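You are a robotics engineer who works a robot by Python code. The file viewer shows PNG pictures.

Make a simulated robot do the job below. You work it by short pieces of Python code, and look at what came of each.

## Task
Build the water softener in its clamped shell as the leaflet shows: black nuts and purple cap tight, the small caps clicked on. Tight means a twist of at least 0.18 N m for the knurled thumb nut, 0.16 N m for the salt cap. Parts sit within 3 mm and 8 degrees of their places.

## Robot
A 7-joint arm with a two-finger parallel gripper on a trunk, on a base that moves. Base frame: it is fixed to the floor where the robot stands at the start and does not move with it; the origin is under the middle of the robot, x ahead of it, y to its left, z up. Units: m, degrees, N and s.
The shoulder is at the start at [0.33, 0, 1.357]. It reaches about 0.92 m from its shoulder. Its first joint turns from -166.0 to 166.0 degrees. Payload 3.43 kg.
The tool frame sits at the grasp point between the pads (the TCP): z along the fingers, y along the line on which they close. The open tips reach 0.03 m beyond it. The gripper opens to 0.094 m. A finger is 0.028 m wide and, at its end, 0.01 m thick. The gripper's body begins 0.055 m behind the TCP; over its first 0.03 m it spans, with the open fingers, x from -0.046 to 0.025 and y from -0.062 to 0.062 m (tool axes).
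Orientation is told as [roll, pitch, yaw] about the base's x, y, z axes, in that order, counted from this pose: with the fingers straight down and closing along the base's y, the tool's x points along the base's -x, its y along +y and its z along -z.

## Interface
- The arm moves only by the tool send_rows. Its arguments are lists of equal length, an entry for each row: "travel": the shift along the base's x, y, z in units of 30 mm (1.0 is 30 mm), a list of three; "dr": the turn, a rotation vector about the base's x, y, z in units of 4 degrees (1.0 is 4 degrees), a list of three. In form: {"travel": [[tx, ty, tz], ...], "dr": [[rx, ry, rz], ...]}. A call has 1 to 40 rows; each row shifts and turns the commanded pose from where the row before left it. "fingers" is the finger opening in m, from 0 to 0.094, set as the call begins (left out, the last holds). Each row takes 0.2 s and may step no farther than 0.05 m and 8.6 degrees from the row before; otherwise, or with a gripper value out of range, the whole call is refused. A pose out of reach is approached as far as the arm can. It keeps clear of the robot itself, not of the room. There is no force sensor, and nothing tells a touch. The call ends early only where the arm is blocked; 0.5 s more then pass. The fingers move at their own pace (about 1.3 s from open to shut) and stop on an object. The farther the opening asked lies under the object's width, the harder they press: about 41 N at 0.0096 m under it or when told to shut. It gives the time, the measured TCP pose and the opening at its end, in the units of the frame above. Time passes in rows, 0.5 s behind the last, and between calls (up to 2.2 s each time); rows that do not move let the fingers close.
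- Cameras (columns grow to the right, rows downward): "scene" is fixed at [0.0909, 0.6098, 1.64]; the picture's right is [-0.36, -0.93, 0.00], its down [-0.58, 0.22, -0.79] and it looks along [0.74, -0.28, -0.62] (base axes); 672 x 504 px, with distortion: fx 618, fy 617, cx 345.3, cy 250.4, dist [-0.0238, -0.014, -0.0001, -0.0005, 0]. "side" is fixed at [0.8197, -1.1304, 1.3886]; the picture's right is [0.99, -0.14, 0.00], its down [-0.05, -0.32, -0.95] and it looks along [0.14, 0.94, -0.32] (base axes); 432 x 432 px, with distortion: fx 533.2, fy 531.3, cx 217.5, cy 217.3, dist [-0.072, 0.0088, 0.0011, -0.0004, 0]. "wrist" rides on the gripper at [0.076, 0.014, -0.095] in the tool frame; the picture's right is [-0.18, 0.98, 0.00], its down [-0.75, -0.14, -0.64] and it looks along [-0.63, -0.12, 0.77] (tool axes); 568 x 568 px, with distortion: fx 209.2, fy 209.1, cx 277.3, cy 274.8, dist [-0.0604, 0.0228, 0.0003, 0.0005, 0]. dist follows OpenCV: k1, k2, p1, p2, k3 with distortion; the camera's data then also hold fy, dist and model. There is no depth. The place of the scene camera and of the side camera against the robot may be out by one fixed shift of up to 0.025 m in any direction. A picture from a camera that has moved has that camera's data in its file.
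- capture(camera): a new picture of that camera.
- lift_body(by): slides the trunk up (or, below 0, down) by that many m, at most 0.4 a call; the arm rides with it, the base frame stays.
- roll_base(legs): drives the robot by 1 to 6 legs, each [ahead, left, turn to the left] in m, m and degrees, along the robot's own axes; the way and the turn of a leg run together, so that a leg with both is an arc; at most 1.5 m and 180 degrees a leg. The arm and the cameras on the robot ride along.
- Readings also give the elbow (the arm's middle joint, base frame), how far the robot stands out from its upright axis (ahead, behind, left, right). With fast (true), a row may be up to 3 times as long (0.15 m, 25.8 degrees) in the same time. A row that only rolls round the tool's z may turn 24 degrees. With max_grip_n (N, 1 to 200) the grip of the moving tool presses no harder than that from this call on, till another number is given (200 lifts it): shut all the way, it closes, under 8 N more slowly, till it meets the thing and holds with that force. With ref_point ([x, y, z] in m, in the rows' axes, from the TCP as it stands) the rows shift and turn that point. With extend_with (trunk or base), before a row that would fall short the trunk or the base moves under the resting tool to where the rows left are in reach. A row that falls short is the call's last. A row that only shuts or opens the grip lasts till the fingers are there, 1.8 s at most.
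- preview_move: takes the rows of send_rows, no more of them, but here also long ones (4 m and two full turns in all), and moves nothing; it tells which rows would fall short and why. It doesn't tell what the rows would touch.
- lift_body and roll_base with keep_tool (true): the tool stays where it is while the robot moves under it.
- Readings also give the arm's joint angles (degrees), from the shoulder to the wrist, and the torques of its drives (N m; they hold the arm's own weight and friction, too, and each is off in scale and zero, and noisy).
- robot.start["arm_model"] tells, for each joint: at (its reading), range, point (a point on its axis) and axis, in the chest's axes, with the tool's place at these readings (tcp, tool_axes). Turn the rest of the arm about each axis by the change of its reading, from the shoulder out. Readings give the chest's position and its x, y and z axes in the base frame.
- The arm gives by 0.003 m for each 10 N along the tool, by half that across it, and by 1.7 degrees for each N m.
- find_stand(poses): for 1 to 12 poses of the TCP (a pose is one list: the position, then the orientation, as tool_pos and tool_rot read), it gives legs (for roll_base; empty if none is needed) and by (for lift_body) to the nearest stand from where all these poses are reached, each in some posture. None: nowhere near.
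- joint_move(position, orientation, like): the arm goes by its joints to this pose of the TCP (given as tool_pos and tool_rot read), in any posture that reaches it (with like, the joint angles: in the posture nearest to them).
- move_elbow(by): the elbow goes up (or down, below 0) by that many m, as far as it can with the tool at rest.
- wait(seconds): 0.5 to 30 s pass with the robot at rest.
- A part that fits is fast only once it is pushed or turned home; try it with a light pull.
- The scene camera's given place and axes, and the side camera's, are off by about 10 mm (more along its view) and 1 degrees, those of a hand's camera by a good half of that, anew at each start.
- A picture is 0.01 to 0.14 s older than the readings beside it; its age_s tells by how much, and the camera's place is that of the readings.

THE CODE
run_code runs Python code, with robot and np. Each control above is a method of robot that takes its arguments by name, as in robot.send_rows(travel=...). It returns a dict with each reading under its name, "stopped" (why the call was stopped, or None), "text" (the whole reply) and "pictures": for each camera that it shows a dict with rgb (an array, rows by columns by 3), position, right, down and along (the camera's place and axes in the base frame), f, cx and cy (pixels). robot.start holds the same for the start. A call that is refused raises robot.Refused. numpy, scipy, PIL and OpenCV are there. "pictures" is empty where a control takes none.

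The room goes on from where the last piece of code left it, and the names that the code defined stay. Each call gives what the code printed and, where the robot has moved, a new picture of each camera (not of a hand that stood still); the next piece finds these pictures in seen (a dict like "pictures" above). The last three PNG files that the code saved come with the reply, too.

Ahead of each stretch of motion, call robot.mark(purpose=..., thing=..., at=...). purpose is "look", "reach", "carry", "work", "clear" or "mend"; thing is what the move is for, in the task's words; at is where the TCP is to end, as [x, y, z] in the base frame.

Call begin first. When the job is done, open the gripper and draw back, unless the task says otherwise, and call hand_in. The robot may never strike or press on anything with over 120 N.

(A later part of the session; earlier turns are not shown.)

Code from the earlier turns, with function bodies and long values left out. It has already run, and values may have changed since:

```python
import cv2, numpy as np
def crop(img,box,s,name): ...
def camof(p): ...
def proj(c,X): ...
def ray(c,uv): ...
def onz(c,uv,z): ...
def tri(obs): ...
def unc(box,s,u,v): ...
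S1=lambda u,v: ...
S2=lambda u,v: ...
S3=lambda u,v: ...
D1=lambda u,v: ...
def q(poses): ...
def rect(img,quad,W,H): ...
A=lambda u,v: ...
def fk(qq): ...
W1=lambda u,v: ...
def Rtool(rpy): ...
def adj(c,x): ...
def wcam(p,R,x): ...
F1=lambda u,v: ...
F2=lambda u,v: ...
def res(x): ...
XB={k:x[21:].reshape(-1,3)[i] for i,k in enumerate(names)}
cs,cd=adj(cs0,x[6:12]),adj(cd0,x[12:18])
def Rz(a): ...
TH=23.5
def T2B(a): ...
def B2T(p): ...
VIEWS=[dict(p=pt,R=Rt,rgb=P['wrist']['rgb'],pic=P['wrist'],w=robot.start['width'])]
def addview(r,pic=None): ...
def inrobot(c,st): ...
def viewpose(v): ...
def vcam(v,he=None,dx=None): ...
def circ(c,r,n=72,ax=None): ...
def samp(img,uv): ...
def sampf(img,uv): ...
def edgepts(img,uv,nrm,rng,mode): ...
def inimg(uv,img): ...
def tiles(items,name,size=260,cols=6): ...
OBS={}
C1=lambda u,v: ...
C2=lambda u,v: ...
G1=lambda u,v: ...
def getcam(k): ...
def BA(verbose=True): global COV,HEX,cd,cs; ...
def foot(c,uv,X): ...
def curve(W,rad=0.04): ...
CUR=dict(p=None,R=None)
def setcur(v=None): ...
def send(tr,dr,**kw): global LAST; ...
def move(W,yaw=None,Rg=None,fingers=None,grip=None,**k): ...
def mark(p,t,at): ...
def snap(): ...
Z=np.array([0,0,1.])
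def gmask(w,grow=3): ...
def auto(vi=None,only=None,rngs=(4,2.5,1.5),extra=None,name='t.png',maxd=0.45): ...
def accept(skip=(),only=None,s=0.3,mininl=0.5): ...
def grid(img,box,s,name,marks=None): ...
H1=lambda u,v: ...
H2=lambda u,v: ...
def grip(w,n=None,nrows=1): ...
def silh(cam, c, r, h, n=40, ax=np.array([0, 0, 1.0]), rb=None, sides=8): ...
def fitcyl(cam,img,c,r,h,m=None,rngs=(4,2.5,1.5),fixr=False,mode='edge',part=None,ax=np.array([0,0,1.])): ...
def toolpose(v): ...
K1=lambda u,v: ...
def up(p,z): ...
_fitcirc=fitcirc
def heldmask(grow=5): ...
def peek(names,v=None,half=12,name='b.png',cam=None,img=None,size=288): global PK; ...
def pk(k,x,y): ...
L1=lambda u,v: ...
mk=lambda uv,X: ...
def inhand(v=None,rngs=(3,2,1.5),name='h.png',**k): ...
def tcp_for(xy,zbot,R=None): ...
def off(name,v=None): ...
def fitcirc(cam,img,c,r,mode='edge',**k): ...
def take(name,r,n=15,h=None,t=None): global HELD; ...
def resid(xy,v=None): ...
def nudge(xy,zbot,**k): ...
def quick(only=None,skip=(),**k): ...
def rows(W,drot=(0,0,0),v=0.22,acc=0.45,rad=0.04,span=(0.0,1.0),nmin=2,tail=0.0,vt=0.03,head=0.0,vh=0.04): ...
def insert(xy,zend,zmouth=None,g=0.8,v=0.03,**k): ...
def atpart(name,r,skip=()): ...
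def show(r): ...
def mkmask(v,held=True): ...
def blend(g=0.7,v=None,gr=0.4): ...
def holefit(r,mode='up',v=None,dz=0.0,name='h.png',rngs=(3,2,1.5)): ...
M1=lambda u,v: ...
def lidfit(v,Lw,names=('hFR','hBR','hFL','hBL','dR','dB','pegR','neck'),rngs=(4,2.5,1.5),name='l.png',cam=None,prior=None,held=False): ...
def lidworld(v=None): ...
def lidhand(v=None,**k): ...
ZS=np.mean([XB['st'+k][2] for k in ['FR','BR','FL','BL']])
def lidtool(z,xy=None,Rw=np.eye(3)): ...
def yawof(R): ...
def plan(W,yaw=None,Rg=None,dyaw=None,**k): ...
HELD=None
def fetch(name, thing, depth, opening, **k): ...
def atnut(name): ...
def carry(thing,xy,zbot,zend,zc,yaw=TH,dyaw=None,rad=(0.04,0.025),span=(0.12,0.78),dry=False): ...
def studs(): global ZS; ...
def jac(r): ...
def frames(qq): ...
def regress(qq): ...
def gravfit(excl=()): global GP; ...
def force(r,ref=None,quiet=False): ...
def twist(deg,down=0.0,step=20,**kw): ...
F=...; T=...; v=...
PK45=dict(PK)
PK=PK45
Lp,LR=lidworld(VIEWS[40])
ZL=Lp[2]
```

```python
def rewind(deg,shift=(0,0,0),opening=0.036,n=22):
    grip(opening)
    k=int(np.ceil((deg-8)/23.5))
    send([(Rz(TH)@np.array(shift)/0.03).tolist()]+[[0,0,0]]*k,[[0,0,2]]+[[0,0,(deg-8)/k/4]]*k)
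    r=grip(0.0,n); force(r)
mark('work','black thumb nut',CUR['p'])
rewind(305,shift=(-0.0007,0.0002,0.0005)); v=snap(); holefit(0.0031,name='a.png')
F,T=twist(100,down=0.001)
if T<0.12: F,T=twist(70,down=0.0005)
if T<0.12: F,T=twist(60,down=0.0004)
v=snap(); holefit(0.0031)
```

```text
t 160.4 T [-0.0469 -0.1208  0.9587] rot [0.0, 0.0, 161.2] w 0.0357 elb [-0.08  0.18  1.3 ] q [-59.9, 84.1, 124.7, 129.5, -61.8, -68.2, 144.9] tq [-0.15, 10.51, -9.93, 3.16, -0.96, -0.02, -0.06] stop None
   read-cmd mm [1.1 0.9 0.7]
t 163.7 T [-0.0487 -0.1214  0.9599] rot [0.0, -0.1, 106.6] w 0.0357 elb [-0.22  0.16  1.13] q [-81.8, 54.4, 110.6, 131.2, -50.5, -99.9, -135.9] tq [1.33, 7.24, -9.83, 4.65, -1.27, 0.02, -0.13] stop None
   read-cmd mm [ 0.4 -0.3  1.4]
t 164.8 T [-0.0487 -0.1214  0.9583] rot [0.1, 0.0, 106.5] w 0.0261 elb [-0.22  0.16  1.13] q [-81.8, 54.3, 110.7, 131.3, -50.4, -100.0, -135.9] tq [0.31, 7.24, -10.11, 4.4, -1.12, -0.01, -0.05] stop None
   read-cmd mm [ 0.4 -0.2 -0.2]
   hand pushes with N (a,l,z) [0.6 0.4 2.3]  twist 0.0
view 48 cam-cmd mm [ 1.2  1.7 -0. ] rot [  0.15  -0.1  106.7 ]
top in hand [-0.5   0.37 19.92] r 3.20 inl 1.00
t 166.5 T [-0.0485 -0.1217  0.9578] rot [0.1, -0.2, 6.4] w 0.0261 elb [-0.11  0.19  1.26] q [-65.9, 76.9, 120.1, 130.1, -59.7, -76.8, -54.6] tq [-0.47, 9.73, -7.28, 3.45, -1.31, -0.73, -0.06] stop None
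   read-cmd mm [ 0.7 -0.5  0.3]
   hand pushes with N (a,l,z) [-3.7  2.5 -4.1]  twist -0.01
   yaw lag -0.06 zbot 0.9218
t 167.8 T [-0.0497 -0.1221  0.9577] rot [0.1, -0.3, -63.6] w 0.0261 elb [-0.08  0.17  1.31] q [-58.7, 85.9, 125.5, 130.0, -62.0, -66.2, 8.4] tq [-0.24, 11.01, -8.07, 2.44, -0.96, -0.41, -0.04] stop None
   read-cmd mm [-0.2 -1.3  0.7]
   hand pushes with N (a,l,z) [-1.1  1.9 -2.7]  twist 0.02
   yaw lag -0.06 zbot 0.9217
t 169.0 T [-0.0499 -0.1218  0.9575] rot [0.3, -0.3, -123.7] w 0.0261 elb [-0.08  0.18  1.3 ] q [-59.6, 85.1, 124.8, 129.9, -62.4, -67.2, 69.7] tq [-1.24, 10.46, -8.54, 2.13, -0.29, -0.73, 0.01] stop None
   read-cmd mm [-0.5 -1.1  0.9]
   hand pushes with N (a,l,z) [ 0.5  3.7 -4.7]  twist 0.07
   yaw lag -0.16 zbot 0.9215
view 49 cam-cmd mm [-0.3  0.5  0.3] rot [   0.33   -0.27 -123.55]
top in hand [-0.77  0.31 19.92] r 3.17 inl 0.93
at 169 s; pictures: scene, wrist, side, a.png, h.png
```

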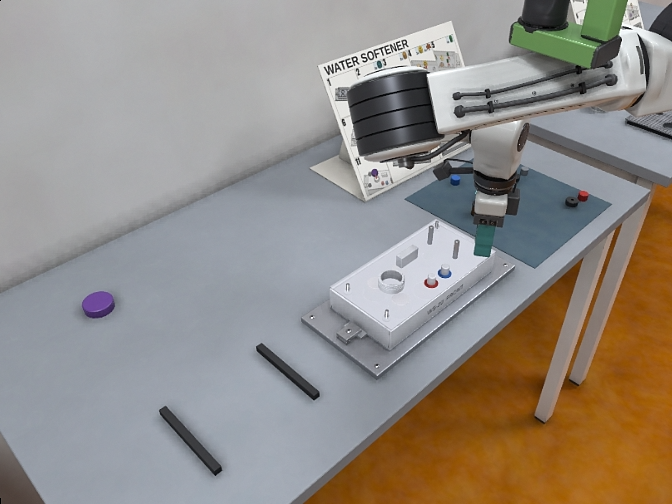

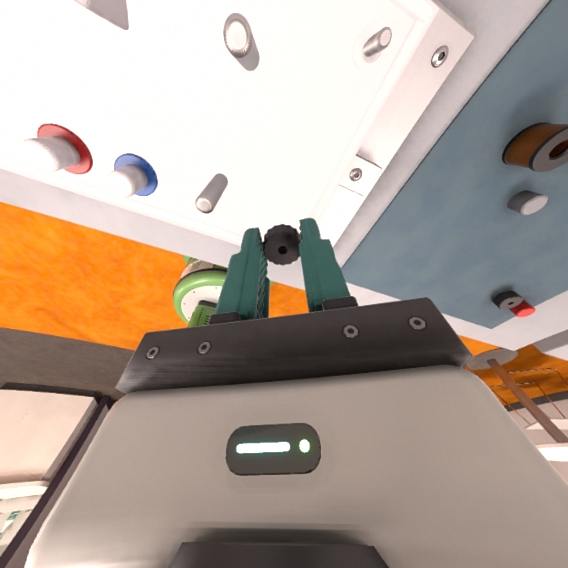

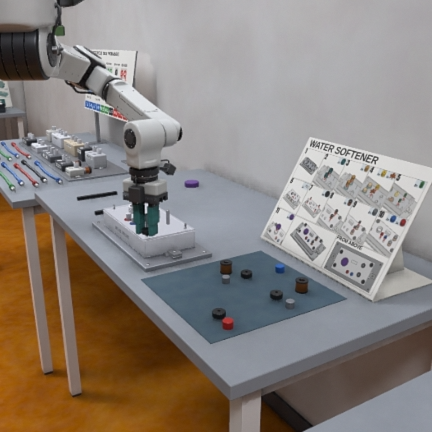

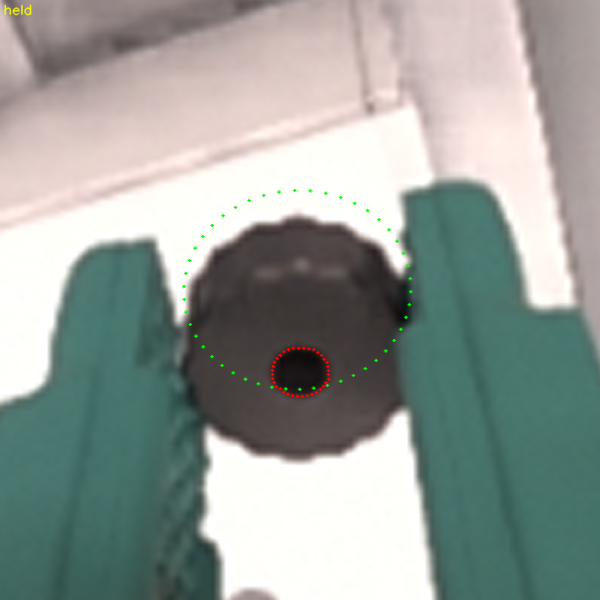

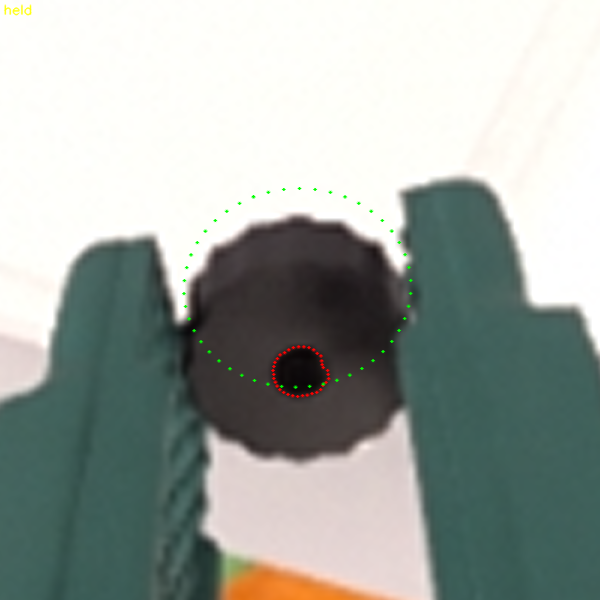

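```python
F,T=twist(48,down=0.0002)
if T<0.12: F,T=twist(44)
v=snap(); holefit(0.0031)
peek(['scFR','scBR','clR','stBR','matD','plFR'],half=12)
```

```text
t 170.1 T [-0.0498 -0.1217  0.9573] rot [0.2, 0.0, -171.7] w 0.0261 elb [-0.08  0.18  1.3 ] q [-59.9, 84.3, 124.7, 129.7, -61.9, -68.0, 117.9] tq [-0.95, 10.87, -9.83, 1.44, -0.08, -0.12, 0.0] stop None
   read-cmd mm [-0.5 -1.   0.9]
   hand pushes with N (a,l,z) [ 3.   1.3 -4.2]  twist 0.06
   yaw lag -0.16 zbot 0.9213
t 171.2 T [-0.0493 -0.1214  0.9581] rot [0.3, -0.2, 144.2] w 0.0261 elb [-0.08  0.17  1.3 ] q [-59.5, 84.7, 124.9, 129.5, -62.4, -67.6, 161.9] tq [-0.1, 11.25, -9.15, 1.48, -0.15, -0.16, 0.0] stop None
   read-cmd mm [-0.1 -0.5  1.7]
   hand pushes with N (a,l,z) [ 2.2  1.3 -5.2]  twist 0.06
   yaw lag -0.26 zbot 0.9221
view 50 cam-cmd mm [-0.5  1.2  1.2] rot [  0.4    0.02 144.53]
top in hand [-0.81  0.33 19.92] r 3.18 inl 1.00
at 171 s; pictures: scene, wrist, side, h.png, b.png
```

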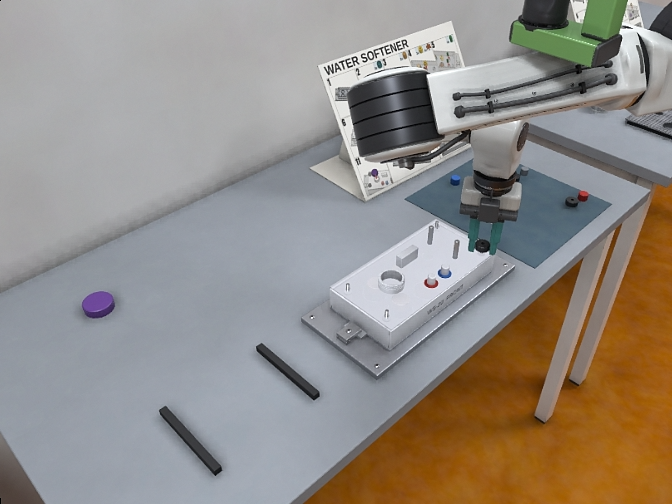

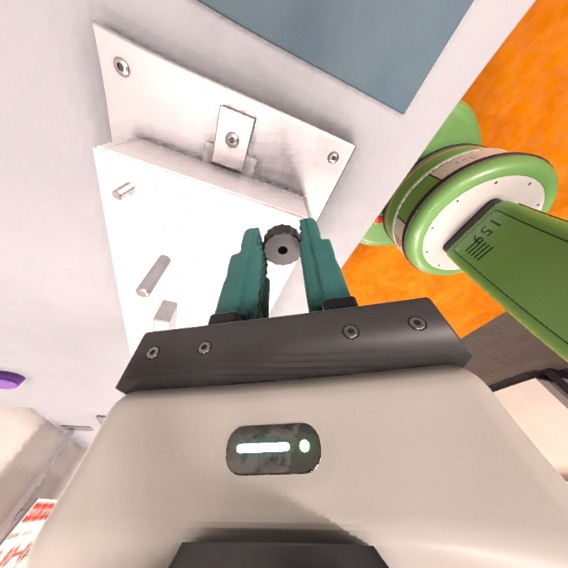

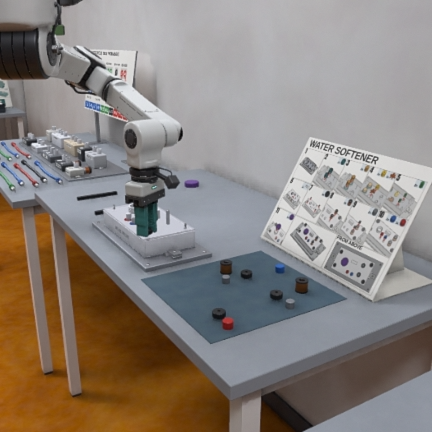

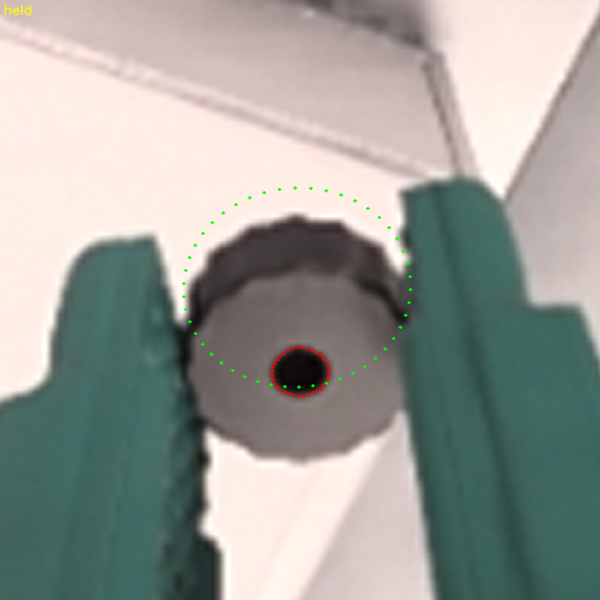

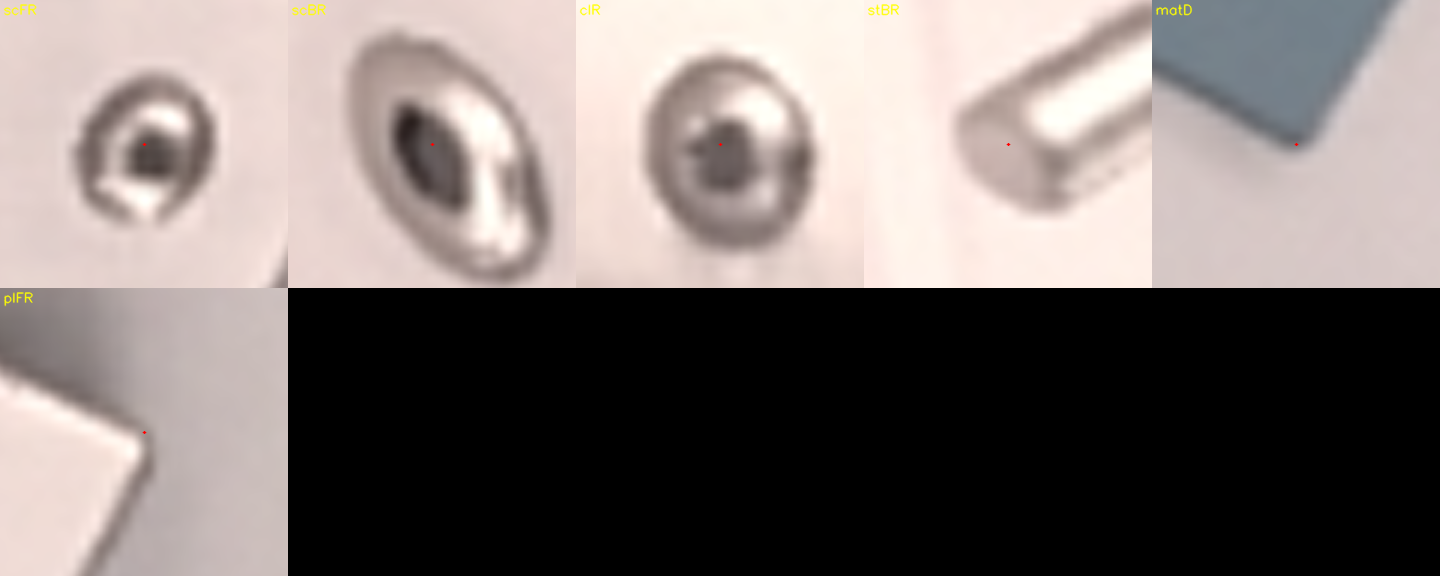

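```python
for k,a in dict(scFR=(151,156),scBR=(433,160),clR=(724,155),stBR=(998,160),matD=(1301,153),plFR=(147,442)).items(): OBS[(50,k)]=(pk(k,*a),0.4)
BA(1); studs()
for vi in (44,47,50):
    vv=VIEWS[vi]; c=vcam(vv); p,R=toolpose(vv)
    f=_fitcirc(c,vv['rgb'],p+R@HELD['t'],0.0031,'up',rngs=(3,2,1.5)); X=foot(c,f['uv'],XB['SFR'])
    print(vi,'tool z',p[2],'nut top by stud axis',X[2],'gap',(X[2]-0.0161-ZL)*1000,(p[2]-HELD['t'][2]-HELD['h']-ZL)*1000)
tiles([(str(i),VIEWS[i]['rgb'],np.array([282.5,243]),26,[]) for i in (44,45,46,47,48,49,50)],'a.png',size=380,cols=4)
sc=np.mean([robot.capture(camera='scene')['pictures']['scene']['rgb'].astype(float) for i in range(3)],0)
sd=np.mean([robot.capture(camera='side')['pictures']['side']['rgb'].astype(float) for i in range(3)],0)
X=up(XB['SFR'],ZL)
tiles([('scene',sc,proj(cs,X+Z*0.008)[0],20,[proj(cs,circ(X,0.007,16)),proj(cs,circ(X+Z*0.016,0.0137,16))]),('side',sd,proj(cd,X+Z*0.008)[0],20,[proj(cd,circ(X,0.007,16))])],'b.png',size=600)
```

```text
HE [-0.1859 -3.5097 -1.3803 -0.5184 -8.6602  8.5663] sd [0.2787 0.226  0.4972 0.8027 1.2362 0.7889]
scene 67 med 0.24 [] 
side 48 med 0.27 [] 
47 6 med 0.21 [] [-0.3 -0.5 -0.7  0.3 -0.4  0.2]
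50 6 med 0.18 [] [ 0.3 -0.2 -0.8 -0.3 -0.6 -0.3]
44 tool z 0.9603106678562553 nut top by stud axis 0.9410352467874175 gap 4.590411862087862 3.972390062639941
47 tool z 0.9586786843515052 nut top by stud axis 0.9400356868810082 gap 3.5908519556786533 2.340406557889807
50 tool z 0.9568700445795633 nut top by stud axis 0.9393198817925463 gap 2.875046867216735 0.5317667859479069
at 171 s; pictures: a.png, b.png
```

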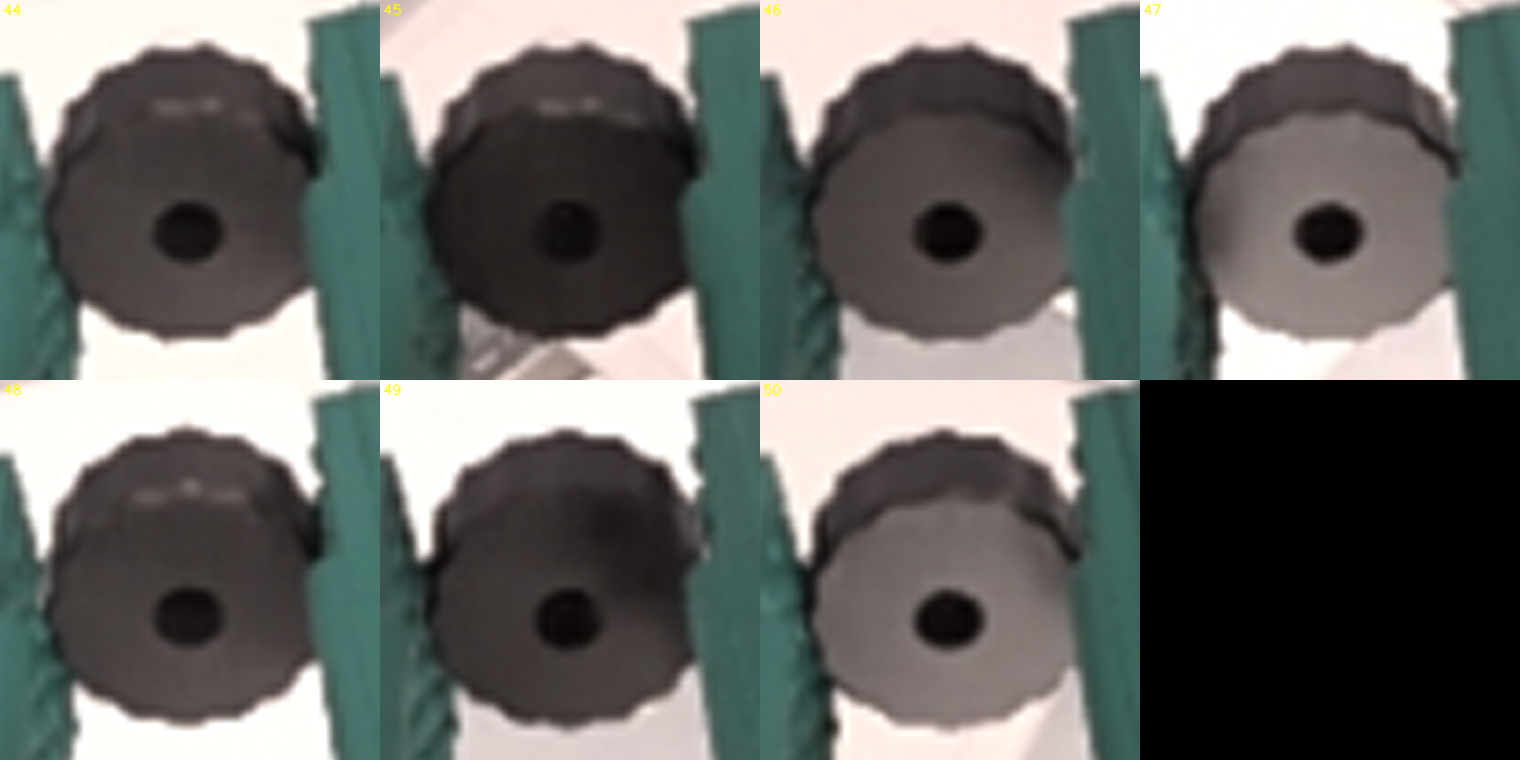

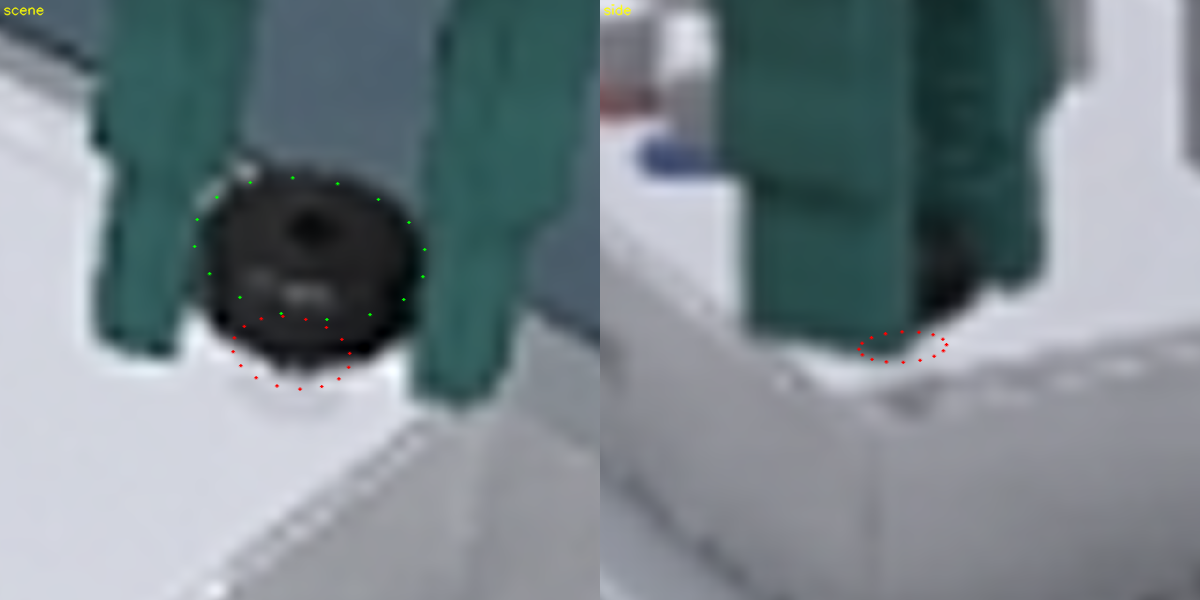

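```python
mark('work','black thumb nut',CUR['p']+Z*0.004)
r=move([CUR['p']+Z*0.004],v=0.015,acc=0.05); force(r); v=snap(); holefit(0.0031)
peek(['scFR','scBR','clR','stBR','matD','plFR'],half=12)
```

```text
t 171.9 T [-0.0493 -0.1214  0.9581] rot [0.4, 0.0, 144.3] w 0.0261 elb [-0.08  0.17  1.3 ] q [-59.6, 84.8, 124.9, 129.6, -62.5, -67.5, 161.9] tq [-0.3, 11.93, -13.53, 3.56, -1.71, -0.36, -0.14] stop None
   read-cmd mm [-0.1 -0.5 -2.3]
   hand pushes with N (a,l,z) [ 0.6  1.9 13.8]  twist -0.08
view 51 cam-cmd mm [-0.5  1.2 -2.7] rot [  0.44   0.04 144.5 ]
top in hand [-0.78  0.35 19.92] r 3.17 inl 1.00
at 172 s; pictures: scene, wrist, side, h.png, b.png
```

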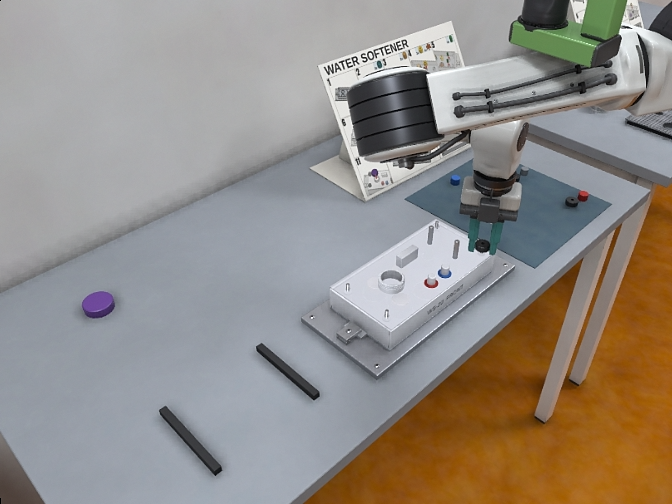

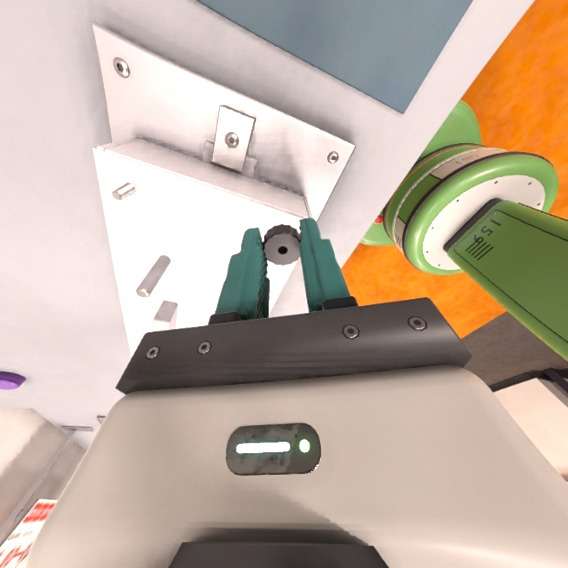

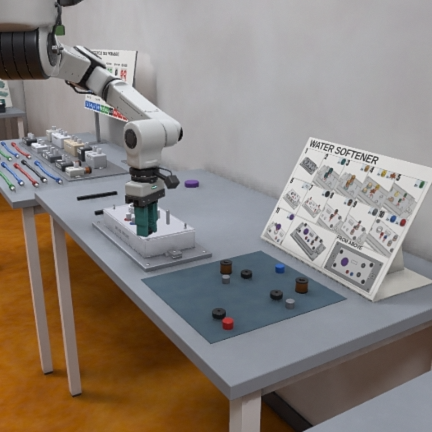

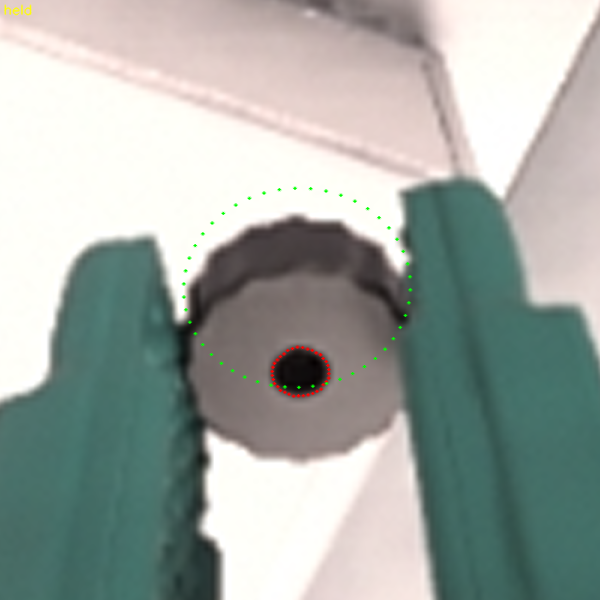

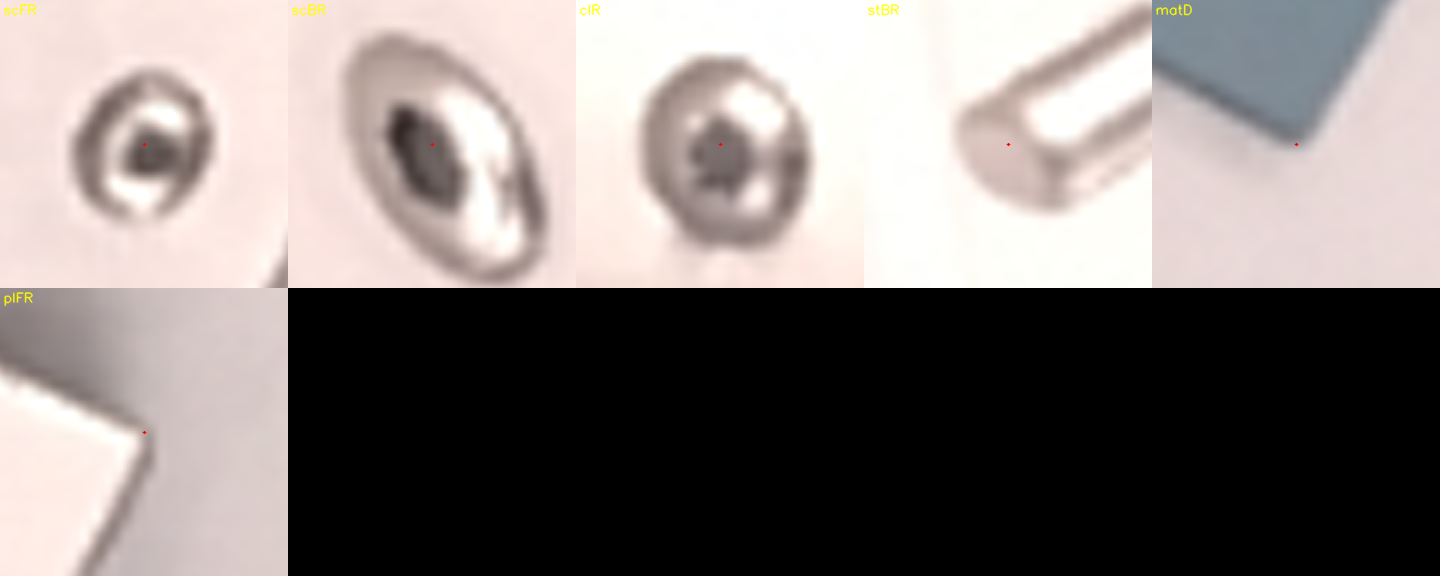

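```python
move([CUR['p']-Z*0.0027],v=0.02,acc=0.08)
rewind(305,shift=(0.0,0.0,0.0))
v=snap(); holefit(0.0031,name='a.png')
for i,(d,dn) in enumerate([(80,0.0004),(80,0.0003),(75,0.0003),(70,0.0002)]):
    F,T=twist(d,down=dn if F[2]>-5 else 0)
    if T>0.13: break
v=snap(); holefit(0.0031)
```

```text
t 172.5 T [-0.0493 -0.1214  0.9581] rot [0.3, 0.0, 144.4] w 0.0261 elb [-0.08  0.17  1.3 ] q [-59.6, 84.7, 124.9, 129.6, -62.3, -67.5, 161.7] tq [0.21, 10.83, -9.63, 2.47, -1.39, -0.35, -0.04] stop None
   read-cmd mm [-0.2 -0.5  0.4]
t 173.5 T [-0.0482 -0.121   0.9575] rot [0.3, 0.0, 144.5] w 0.036 elb [-0.08  0.18  1.31] q [-59.6, 84.8, 124.8, 129.6, -62.5, -67.5, 161.7] tq [0.22, 9.99, -10.07, 2.5, -1.07, -0.03, -0.04] stop None
   read-cmd mm [ 0.7  0.3 -0.2]
t 176.7 T [-0.0485 -0.1204  0.957 ] rot [0.3, -0.2, 89.6] w 0.036 elb [-0.22  0.16  1.13] q [-81.9, 54.4, 111.1, 131.2, -50.2, -99.6, -119.0] tq [0.51, 7.32, -9.3, 4.28, -1.29, 0.11, 0.02] stop None
   read-cmd mm [ 0.2  0.7 -0.7]
t 177.9 T [-0.0479 -0.1206  0.9577] rot [0.0, -0.1, 89.7] w 0.0255 elb [-0.22  0.16  1.13] q [-82.1, 54.4, 110.9, 131.2, -50.3, -99.5, -118.8] tq [-0.52, 7.64, -8.08, 3.84, -1.3, -0.78, -0.02] stop None
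   read-cmd mm [ 0.8  0.8 -0. ]
   hand pushes with N (a,l,z) [-3.3  2.3 -1.6]  twist 0.03
view 52 cam-cmd mm [1.8 2.3 0.4] rot [ 0.05 -0.06 89.65]
top in hand [ 0.63  0.37 19.92] r 3.16 inl 1.00
t 179.3 T [-0.0489 -0.1208  0.9578] rot [-0.2, -0.1, 9.7] w 0.0254 elb [-0.14  0.19  1.23] q [-69.1, 72.8, 118.1, 130.0, -58.5, -80.8, -54.2] tq [-1.28, 9.89, -7.95, 2.56, -1.46, -0.95, -0.03] stop None
   read-cmd mm [-0.   0.2  0.1]
   hand pushes with N (a,l,z) [-4.   3.6 -2.8]  twist 0.02
   yaw lag 0.24 zbot 0.9218
t 180.7 T [-0.0491 -0.1215  0.9574] rot [0.2, -0.3, -70.3] w 0.0253 elb [-0.09  0.18  1.3 ] q [-60.4, 84.1, 124.0, 130.2, -61.9, -68.7, 16.7] tq [-1.53, 11.27, -7.69, 2.4, -0.75, -1.06, -0.01] stop None
   read-cmd mm [ 0.1 -0.5 -0. ]
   hand pushes with N (a,l,z) [-1.4  5.  -3. ]  twist 0.04
   yaw lag 0.24 zbot 0.9214
t 182.3 T [-0.0488 -0.1219  0.9587] rot [0.1, -0.3, -145.7] w 0.0253 elb [-0.08  0.18  1.3 ] q [-59.7, 84.9, 124.5, 130.0, -62.5, -67.8, 91.5] tq [0.39, 11.31, -10.3, 1.71, -0.31, -0.27, -0.15] stop None
   read-cmd mm [ 0.5 -0.7  1.6]
   hand pushes with N (a,l,z) [ 2.6  1.8 -1.3]  twist -0.1
   yaw lag -0.16 zbot 0.9227
t 183.7 T [-0.0491 -0.121   0.9571] rot [0.0, -0.1, 144.5] w 0.0253 elb [-0.08  0.17  1.31] q [-58.8, 85.7, 125.3, 129.9, -62.3, -66.9, 160.6] tq [-0.28, 10.22, -9.28, 2.81, -0.76, -0.08, -0.07] stop None
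   read-cmd mm [-0.1  0.   0.2]
   hand pushes with N (a,l,z) [-0.1  0.4 -2.6]  twist -0.02
   yaw lag 0.04 zbot 0.9211
view 53 cam-cmd mm [-0.7  1.7  0.4] rot [  0.08  -0.02 144.54]
top in hand [ 0.27  0.39 19.92] r 3.23 inl 0.78
at 184 s; pictures: scene, wrist, side, a.png, h.png
```

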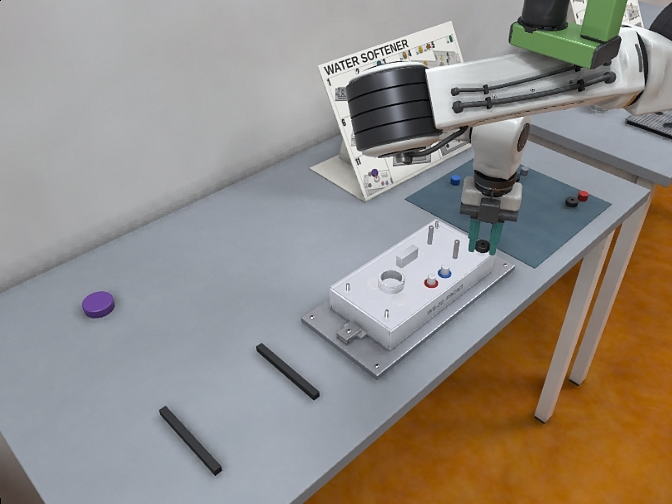

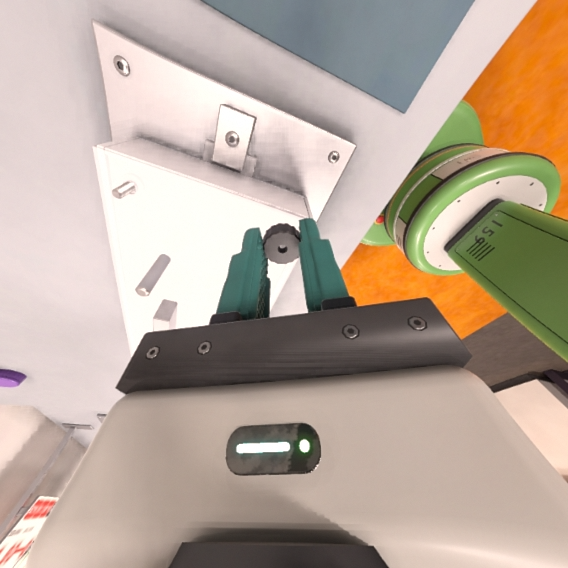

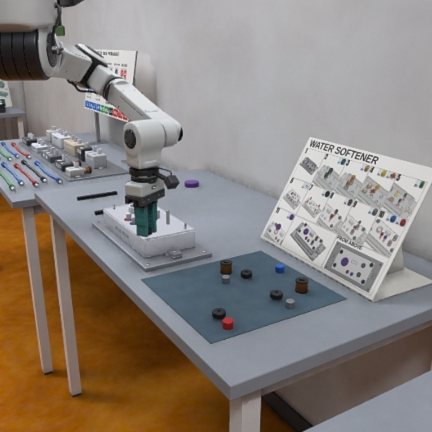

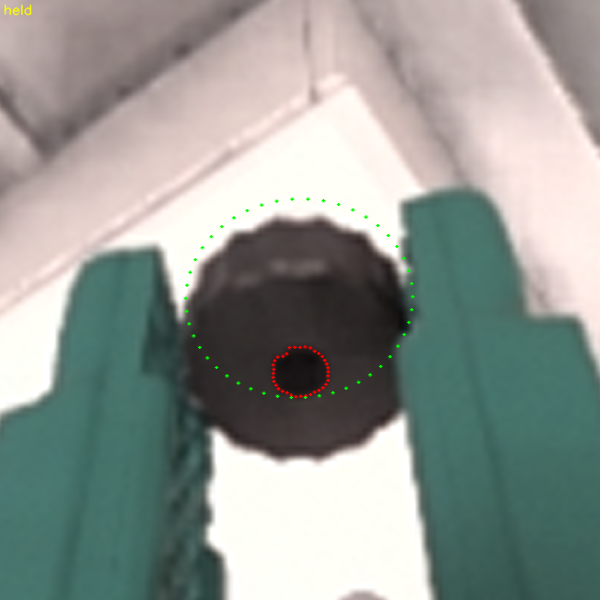

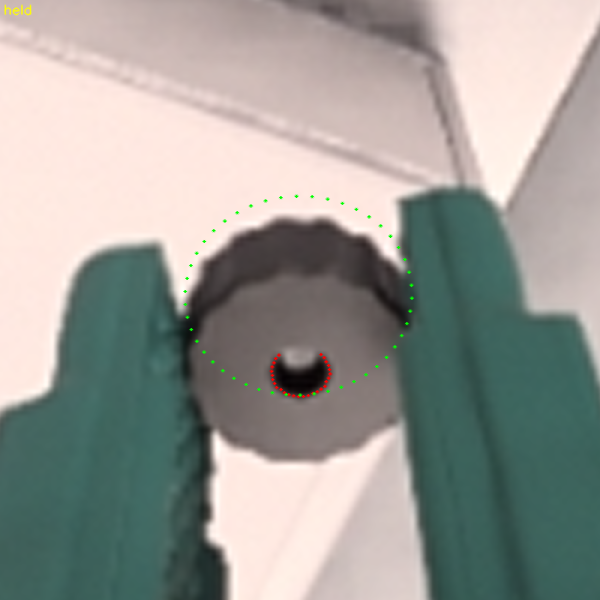

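```python
rewind(305,shift=(0.0002,-0.0004,0.0))
v=snap(); holefit(0.0031,name='a.png')
for i,(d,dn) in enumerate([(105,0.0003),(80,0.0002),(60,0.0002),(60,0.0002)]):
    F,T=twist(d,down=dn if F[2]>-4 else 0)
    if T>0.13: break
v=snap(); holefit(0.0031)
```

```text
t 184.4 T [-0.0489 -0.1208  0.9567] rot [0.1, -0.1, 144.5] w 0.0361 elb [-0.08  0.17  1.31] q [-58.8, 85.7, 125.4, 129.8, -62.4, -66.7, 160.7] tq [0.11, 10.0, -9.68, 2.78, -1.04, 0.02, -0.12] stop None
   read-cmd mm [-0.   0.2 -0.2]
t 187.7 T [-0.0485 -0.1226  0.9579] rot [0.2, 0.1, 89.8] w 0.0361 elb [-0.22  0.16  1.13] q [-82.2, 53.9, 110.7, 131.1, -50.3, -100.0, -118.5] tq [0.8, 7.07, -9.44, 4.63, -1.17, -0.06, -0.05] stop None
   read-cmd mm [ 0.7 -1.   1. ]
t 188.8 T [-0.0486 -0.1225  0.9577] rot [0.1, 0.2, 89.6] w 0.0261 elb [-0.22  0.16  1.13] q [-82.2, 53.8, 110.7, 131.0, -50.3, -100.1, -118.4] tq [0.29, 6.87, -10.28, 5.1, -1.04, 0.12, -0.02] stop None
   read-cmd mm [ 0.5 -0.9  0.8]
   hand pushes with N (a,l,z) [1.4 0.3 3.7]  twist 0.04
view 54 cam-cmd mm [ 1.1  1.6 -0.4] rot [ 0.22  0.19 89.76]
top in hand [-0.44  0.39 19.92] r 3.17 inl 1.00
t 190.4 T [-0.0485 -0.1221  0.9564] rot [0.1, 0.1, -15.6] w 0.0261 elb [-0.11  0.19  1.26] q [-64.9, 78.1, 120.8, 129.9, -60.3, -75.4, -33.3] tq [0.27, 10.52, -9.89, 4.04, -1.18, -0.69, -0.07] stop None
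   read-cmd mm [ 0.5 -0.5 -0.2]
   hand pushes with N (a,l,z) [-1.1  3.   3. ]  twist -0.02
   yaw lag -0.06 zbot 0.9204
t 191.8 T [-0.049  -0.122   0.9561] rot [0.2, -0.3, -95.3] w 0.0261 elb [-0.08  0.17  1.31] q [-58.9, 85.5, 125.6, 129.7, -62.1, -66.3, 40.6] tq [-0.04, 10.9, -8.22, 2.82, -1.32, -0.39, 0.04] stop None
   read-cmd mm [ 0.  -0.6 -0.3]
   hand pushes with N (a,l,z) [-2.3  1.6 -1.1]  twist 0.09
   yaw lag 0.24 zbot 0.9201
t 193.1 T [-0.0502 -0.1217  0.9566] rot [0.2, -0.1, -155.5] w 0.0261 elb [-0.08  0.18  1.3 ] q [-59.6, 84.5, 125.1, 129.5, -61.7, -67.5, 101.5] tq [0.41, 11.9, -10.91, 2.82, -0.67, -0.61, -0.14] stop None
   read-cmd mm [-1.3 -0.8  0.4]
   hand pushes with N (a,l,z) [1.6 3.2 3.8]  twist -0.08
   yaw lag 0.04 zbot 0.9206
t 194.3 T [-0.05   -0.1214  0.9564] rot [0.1, 0.0, 144.5] w 0.0261 elb [-0.08  0.18  1.3 ] q [-59.0, 84.7, 125.5, 129.3, -61.8, -67.1, 160.9] tq [-0.15, 10.28, -9.45, 2.73, -0.93, -0.07, -0.01] stop None
   read-cmd mm [-1.2 -0.5  0.4]
   hand pushes with N (a,l,z) [-0.4  0.3 -1.7]  twist 0.04
   yaw lag 0.04 zbot 0.9204
view 55 cam-cmd mm [-0.6  2.7 -0.8] rot [  0.19  -0.03 144.74]
top in hand [-0.34  0.34 19.92] r 3.25 inl 0.69
at 194 s; pictures: scene, wrist, side, a.png, h.png
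```

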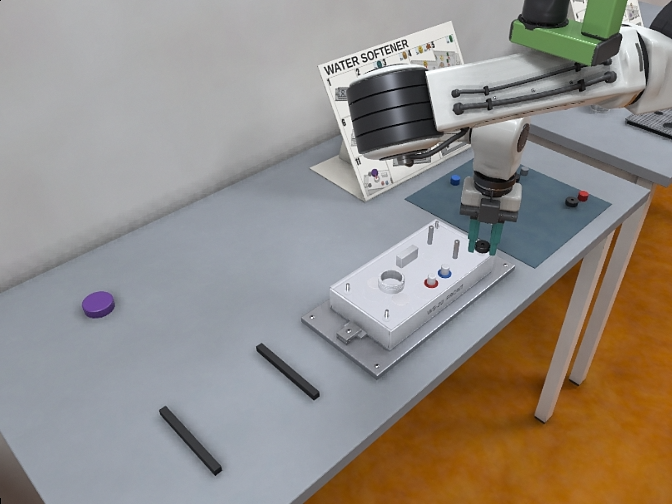

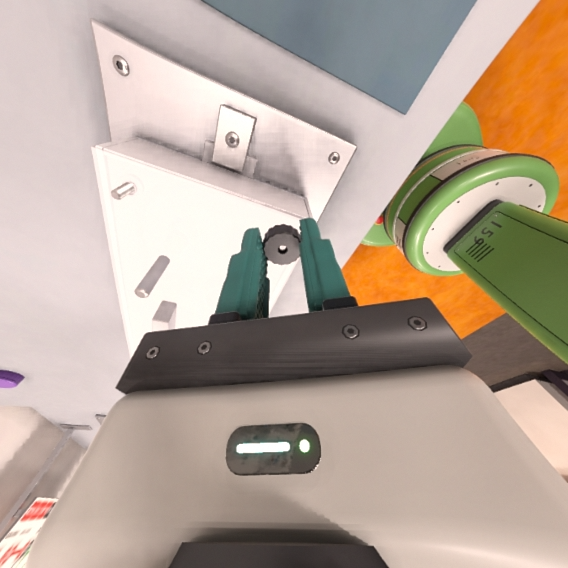

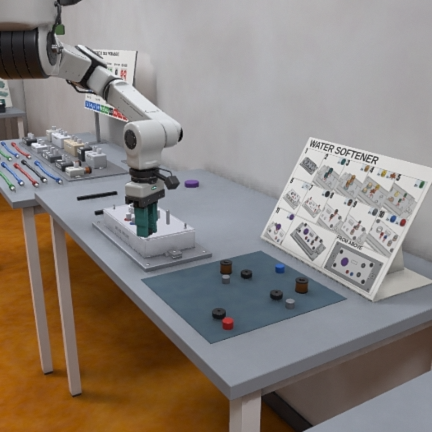

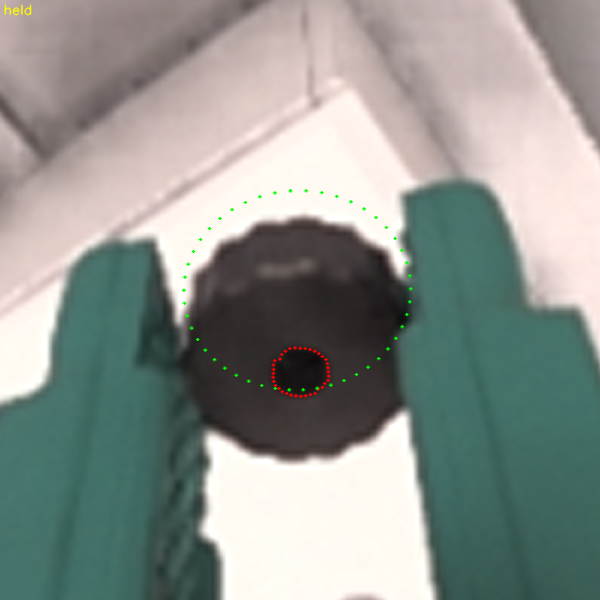

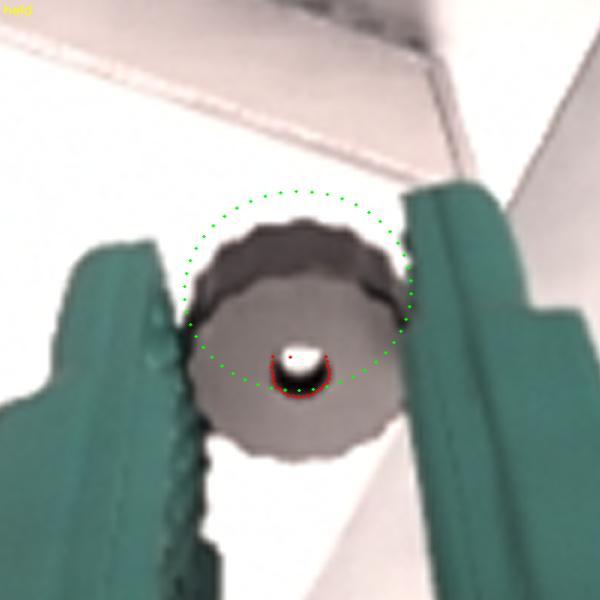

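```python
rewind(285,shift=(0.0,-0.0002,0.0))
v=snap(); holefit(0.0031,name='a.png')
for i,(d,dn) in enumerate([(60,0.0003),(60,0.0002),(55,0.0002),(55,0.0001),(55,0)]):
    F,T=twist(d,down=dn if F[2]>-4 else 0)
    if T>0.13: break
v=snap(); holefit(0.0031)
```

```text
t 195.1 T [-0.0488 -0.1222  0.9557] rot [0.1, 0.0, 144.5] w 0.0361 elb [-0.08  0.18  1.3 ] q [-59.1, 84.8, 125.5, 129.2, -61.9, -67.0, 161.0] tq [0.37, 9.97, -9.54, 3.0, -1.1, 0.19, 0.05] stop None
   read-cmd mm [ 0.2 -0.7 -0.3]
t 198.3 T [-0.0493 -0.1223  0.9558] rot [0.1, 0.1, 69.5] w 0.0361 elb [-0.22  0.16  1.13] q [-82.4, 53.8, 110.9, 131.1, -50.0, -100.0, -98.2] tq [0.82, 6.38, -9.97, 4.72, -1.26, -0.1, -0.18] stop None
   read-cmd mm [-0.2 -0.8 -0.2]
t 199.4 T [-0.0484 -0.1221  0.9561] rot [0.0, 0.1, 69.6] w 0.0258 elb [-0.22  0.16  1.13] q [-82.5, 53.7, 110.9, 131.1, -49.9, -100.0, -98.2] tq [-0.54, 7.64, -8.58, 4.35, -1.27, -0.45, -0.01] stop None
   read-cmd mm [ 0.6 -0.3  0.1]
   hand pushes with N (a,l,z) [-1.8  1.5  0.3]  twist 0.04
view 56 cam-cmd mm [-1.   0.6 -0. ] rot [ 0.05  0.14 69.68]
top in hand [-0.57  0.34 19.92] r 3.22 inl 1.00
t 200.6 T [-0.0484 -0.1222  0.9559] rot [-0.1, -0.1, 9.6] w 0.0257 elb [-0.16  0.19  1.21] q [-72.2, 68.4, 116.2, 130.2, -56.8, -85.5, -50.6] tq [0.38, 9.21, -10.44, 3.56, -1.04, -0.08, 0.0] stop None
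   read-cmd mm [ 0.6 -0.4  0.2]
   hand pushes with N (a,l,z) [0.6 0.7 1. ]  twist 0.05
   yaw lag 0.14 zbot 0.9199
t 201.9 T [-0.0485 -0.1223  0.9556] rot [0.3, -0.2, -50.5] w 0.0257 elb [-0.1   0.18  1.28] q [-62.9, 80.6, 122.6, 130.0, -60.4, -72.2, -0.7] tq [0.53, 10.65, -8.45, 3.29, -1.0, -0.53, -0.05] stop None
   read-cmd mm [ 0.5 -0.5  0.1]
   hand pushes with N (a,l,z) [-1.3  2.2 -1.7]  twist 0.01
   yaw lag 0.04 zbot 0.9196
t 203.1 T [-0.0493 -0.1218  0.9557] rot [0.1, -0.1, -105.5] w 0.0257 elb [-0.08  0.18  1.3 ] q [-59.3, 84.8, 125.2, 129.6, -61.8, -67.2, 51.1] tq [-0.22, 11.31, -10.36, 3.06, -1.07, -0.26, -0.12] stop None
   read-cmd mm [-0.4 -0.4  0.4]
   hand pushes with N (a,l,z) [0.3 1.4 3.2]  twist -0.07
   yaw lag 0.04 zbot 0.9197
t 204.5 T [-0.0488 -0.1219  0.9556] rot [0.1, 0.0, -160.3] w 0.025 elb [-0.08  0.17  1.3 ] q [-59.6, 83.9, 125.1, 129.2, -61.4, -67.9, 106.4] tq [1.06, 9.31, -9.31, 3.63, -1.27, 0.21, -0.04] stop None
   read-cmd mm [ 0.1 -0.3  0.4]
   hand pushes with N (a,l,z) [-1.7 -1.5 -1.9]  twist 0.01
   yaw lag 0.24 zbot 0.9196
t 205.7 T [-0.0495 -0.1214  0.9552] rot [0.1, 0.1, 144.8] w 0.0254 elb [-0.08  0.17  1.31] q [-58.7, 85.7, 125.6, 129.7, -62.3, -66.4, 160.3] tq [0.55, 10.45, -10.85, 3.19, -0.87, 0.16, 0.33] stop None
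   read-cmd mm [-0.7 -0.1 -0. ]
   hand pushes with N (a,l,z) [ 1.1 -0.7  1.5]  twist 0.39
   yaw lag 0.34 zbot 0.9192
view 57 cam-cmd mm [-1.3  2.1 -0.6] rot [  0.12   0.11 145.  ]
top in hand [-0.38  0.32 19.92] r 3.30 inl 0.68
at 206 s; pictures: scene, wrist, side, a.png, h.png
```

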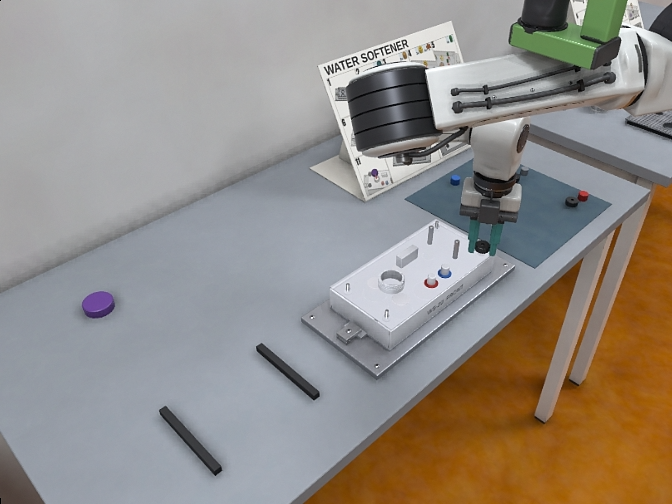

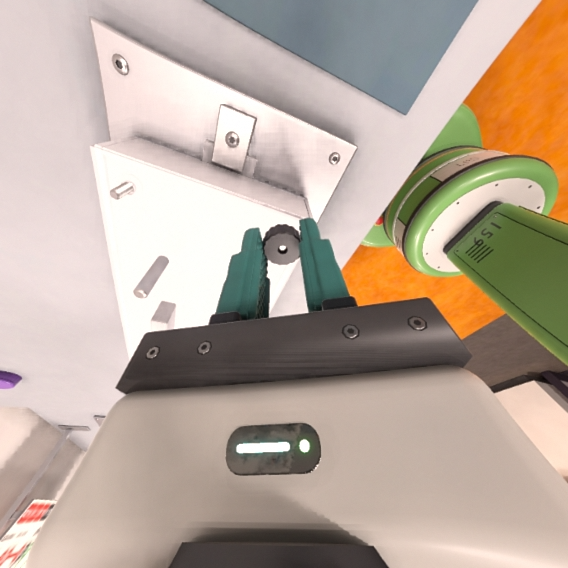

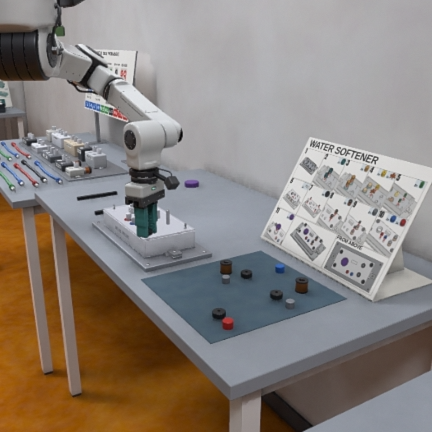

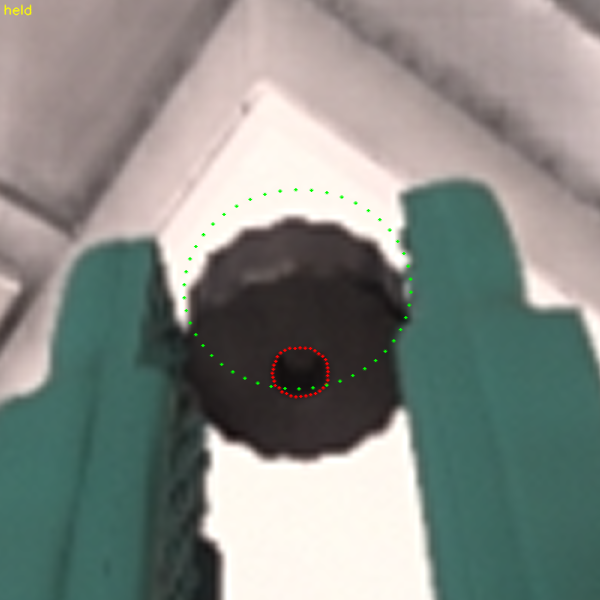

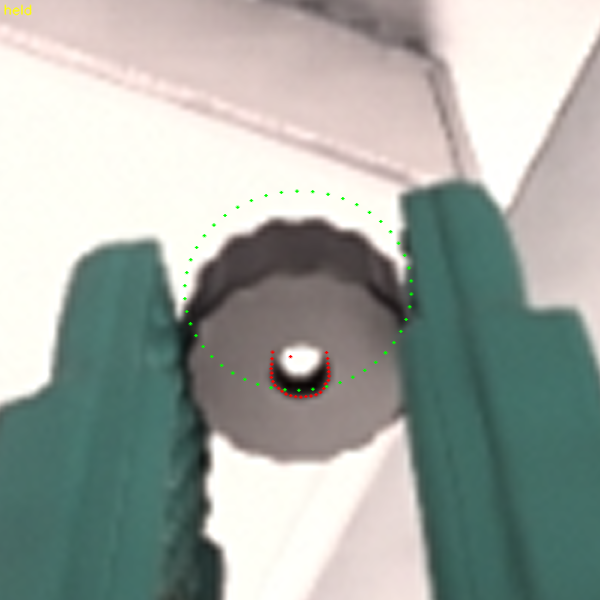

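```python
for i in range(2):
    r=robot.wait(seconds=0.5); force(r); print(r['tool_rot'],r['width'])
tiles([(str(i),VIEWS[i]['rgb'],np.array([282.5,243]),26,[]) for i in (53,55,56,57)],'a.png',size=380,cols=4)
print(yawof(CUR['R']),B2T(CUR['p']))
```

```text
hand pushes with N (a,l,z) [ 0.1 -0.8  2.8]  twist 0.4
[0.1, 0.1, 144.7] 0.0254
   hand pushes with N (a,l,z) [ 1.2 -0.4  3.5]  twist 0.12
[0.2, 0.1, 144.7] 0.0254
144.4646568635065 [-0.0487 -0.1217  0.9552]
at 207 s; pictures: scene, wrist, side, a.png
```

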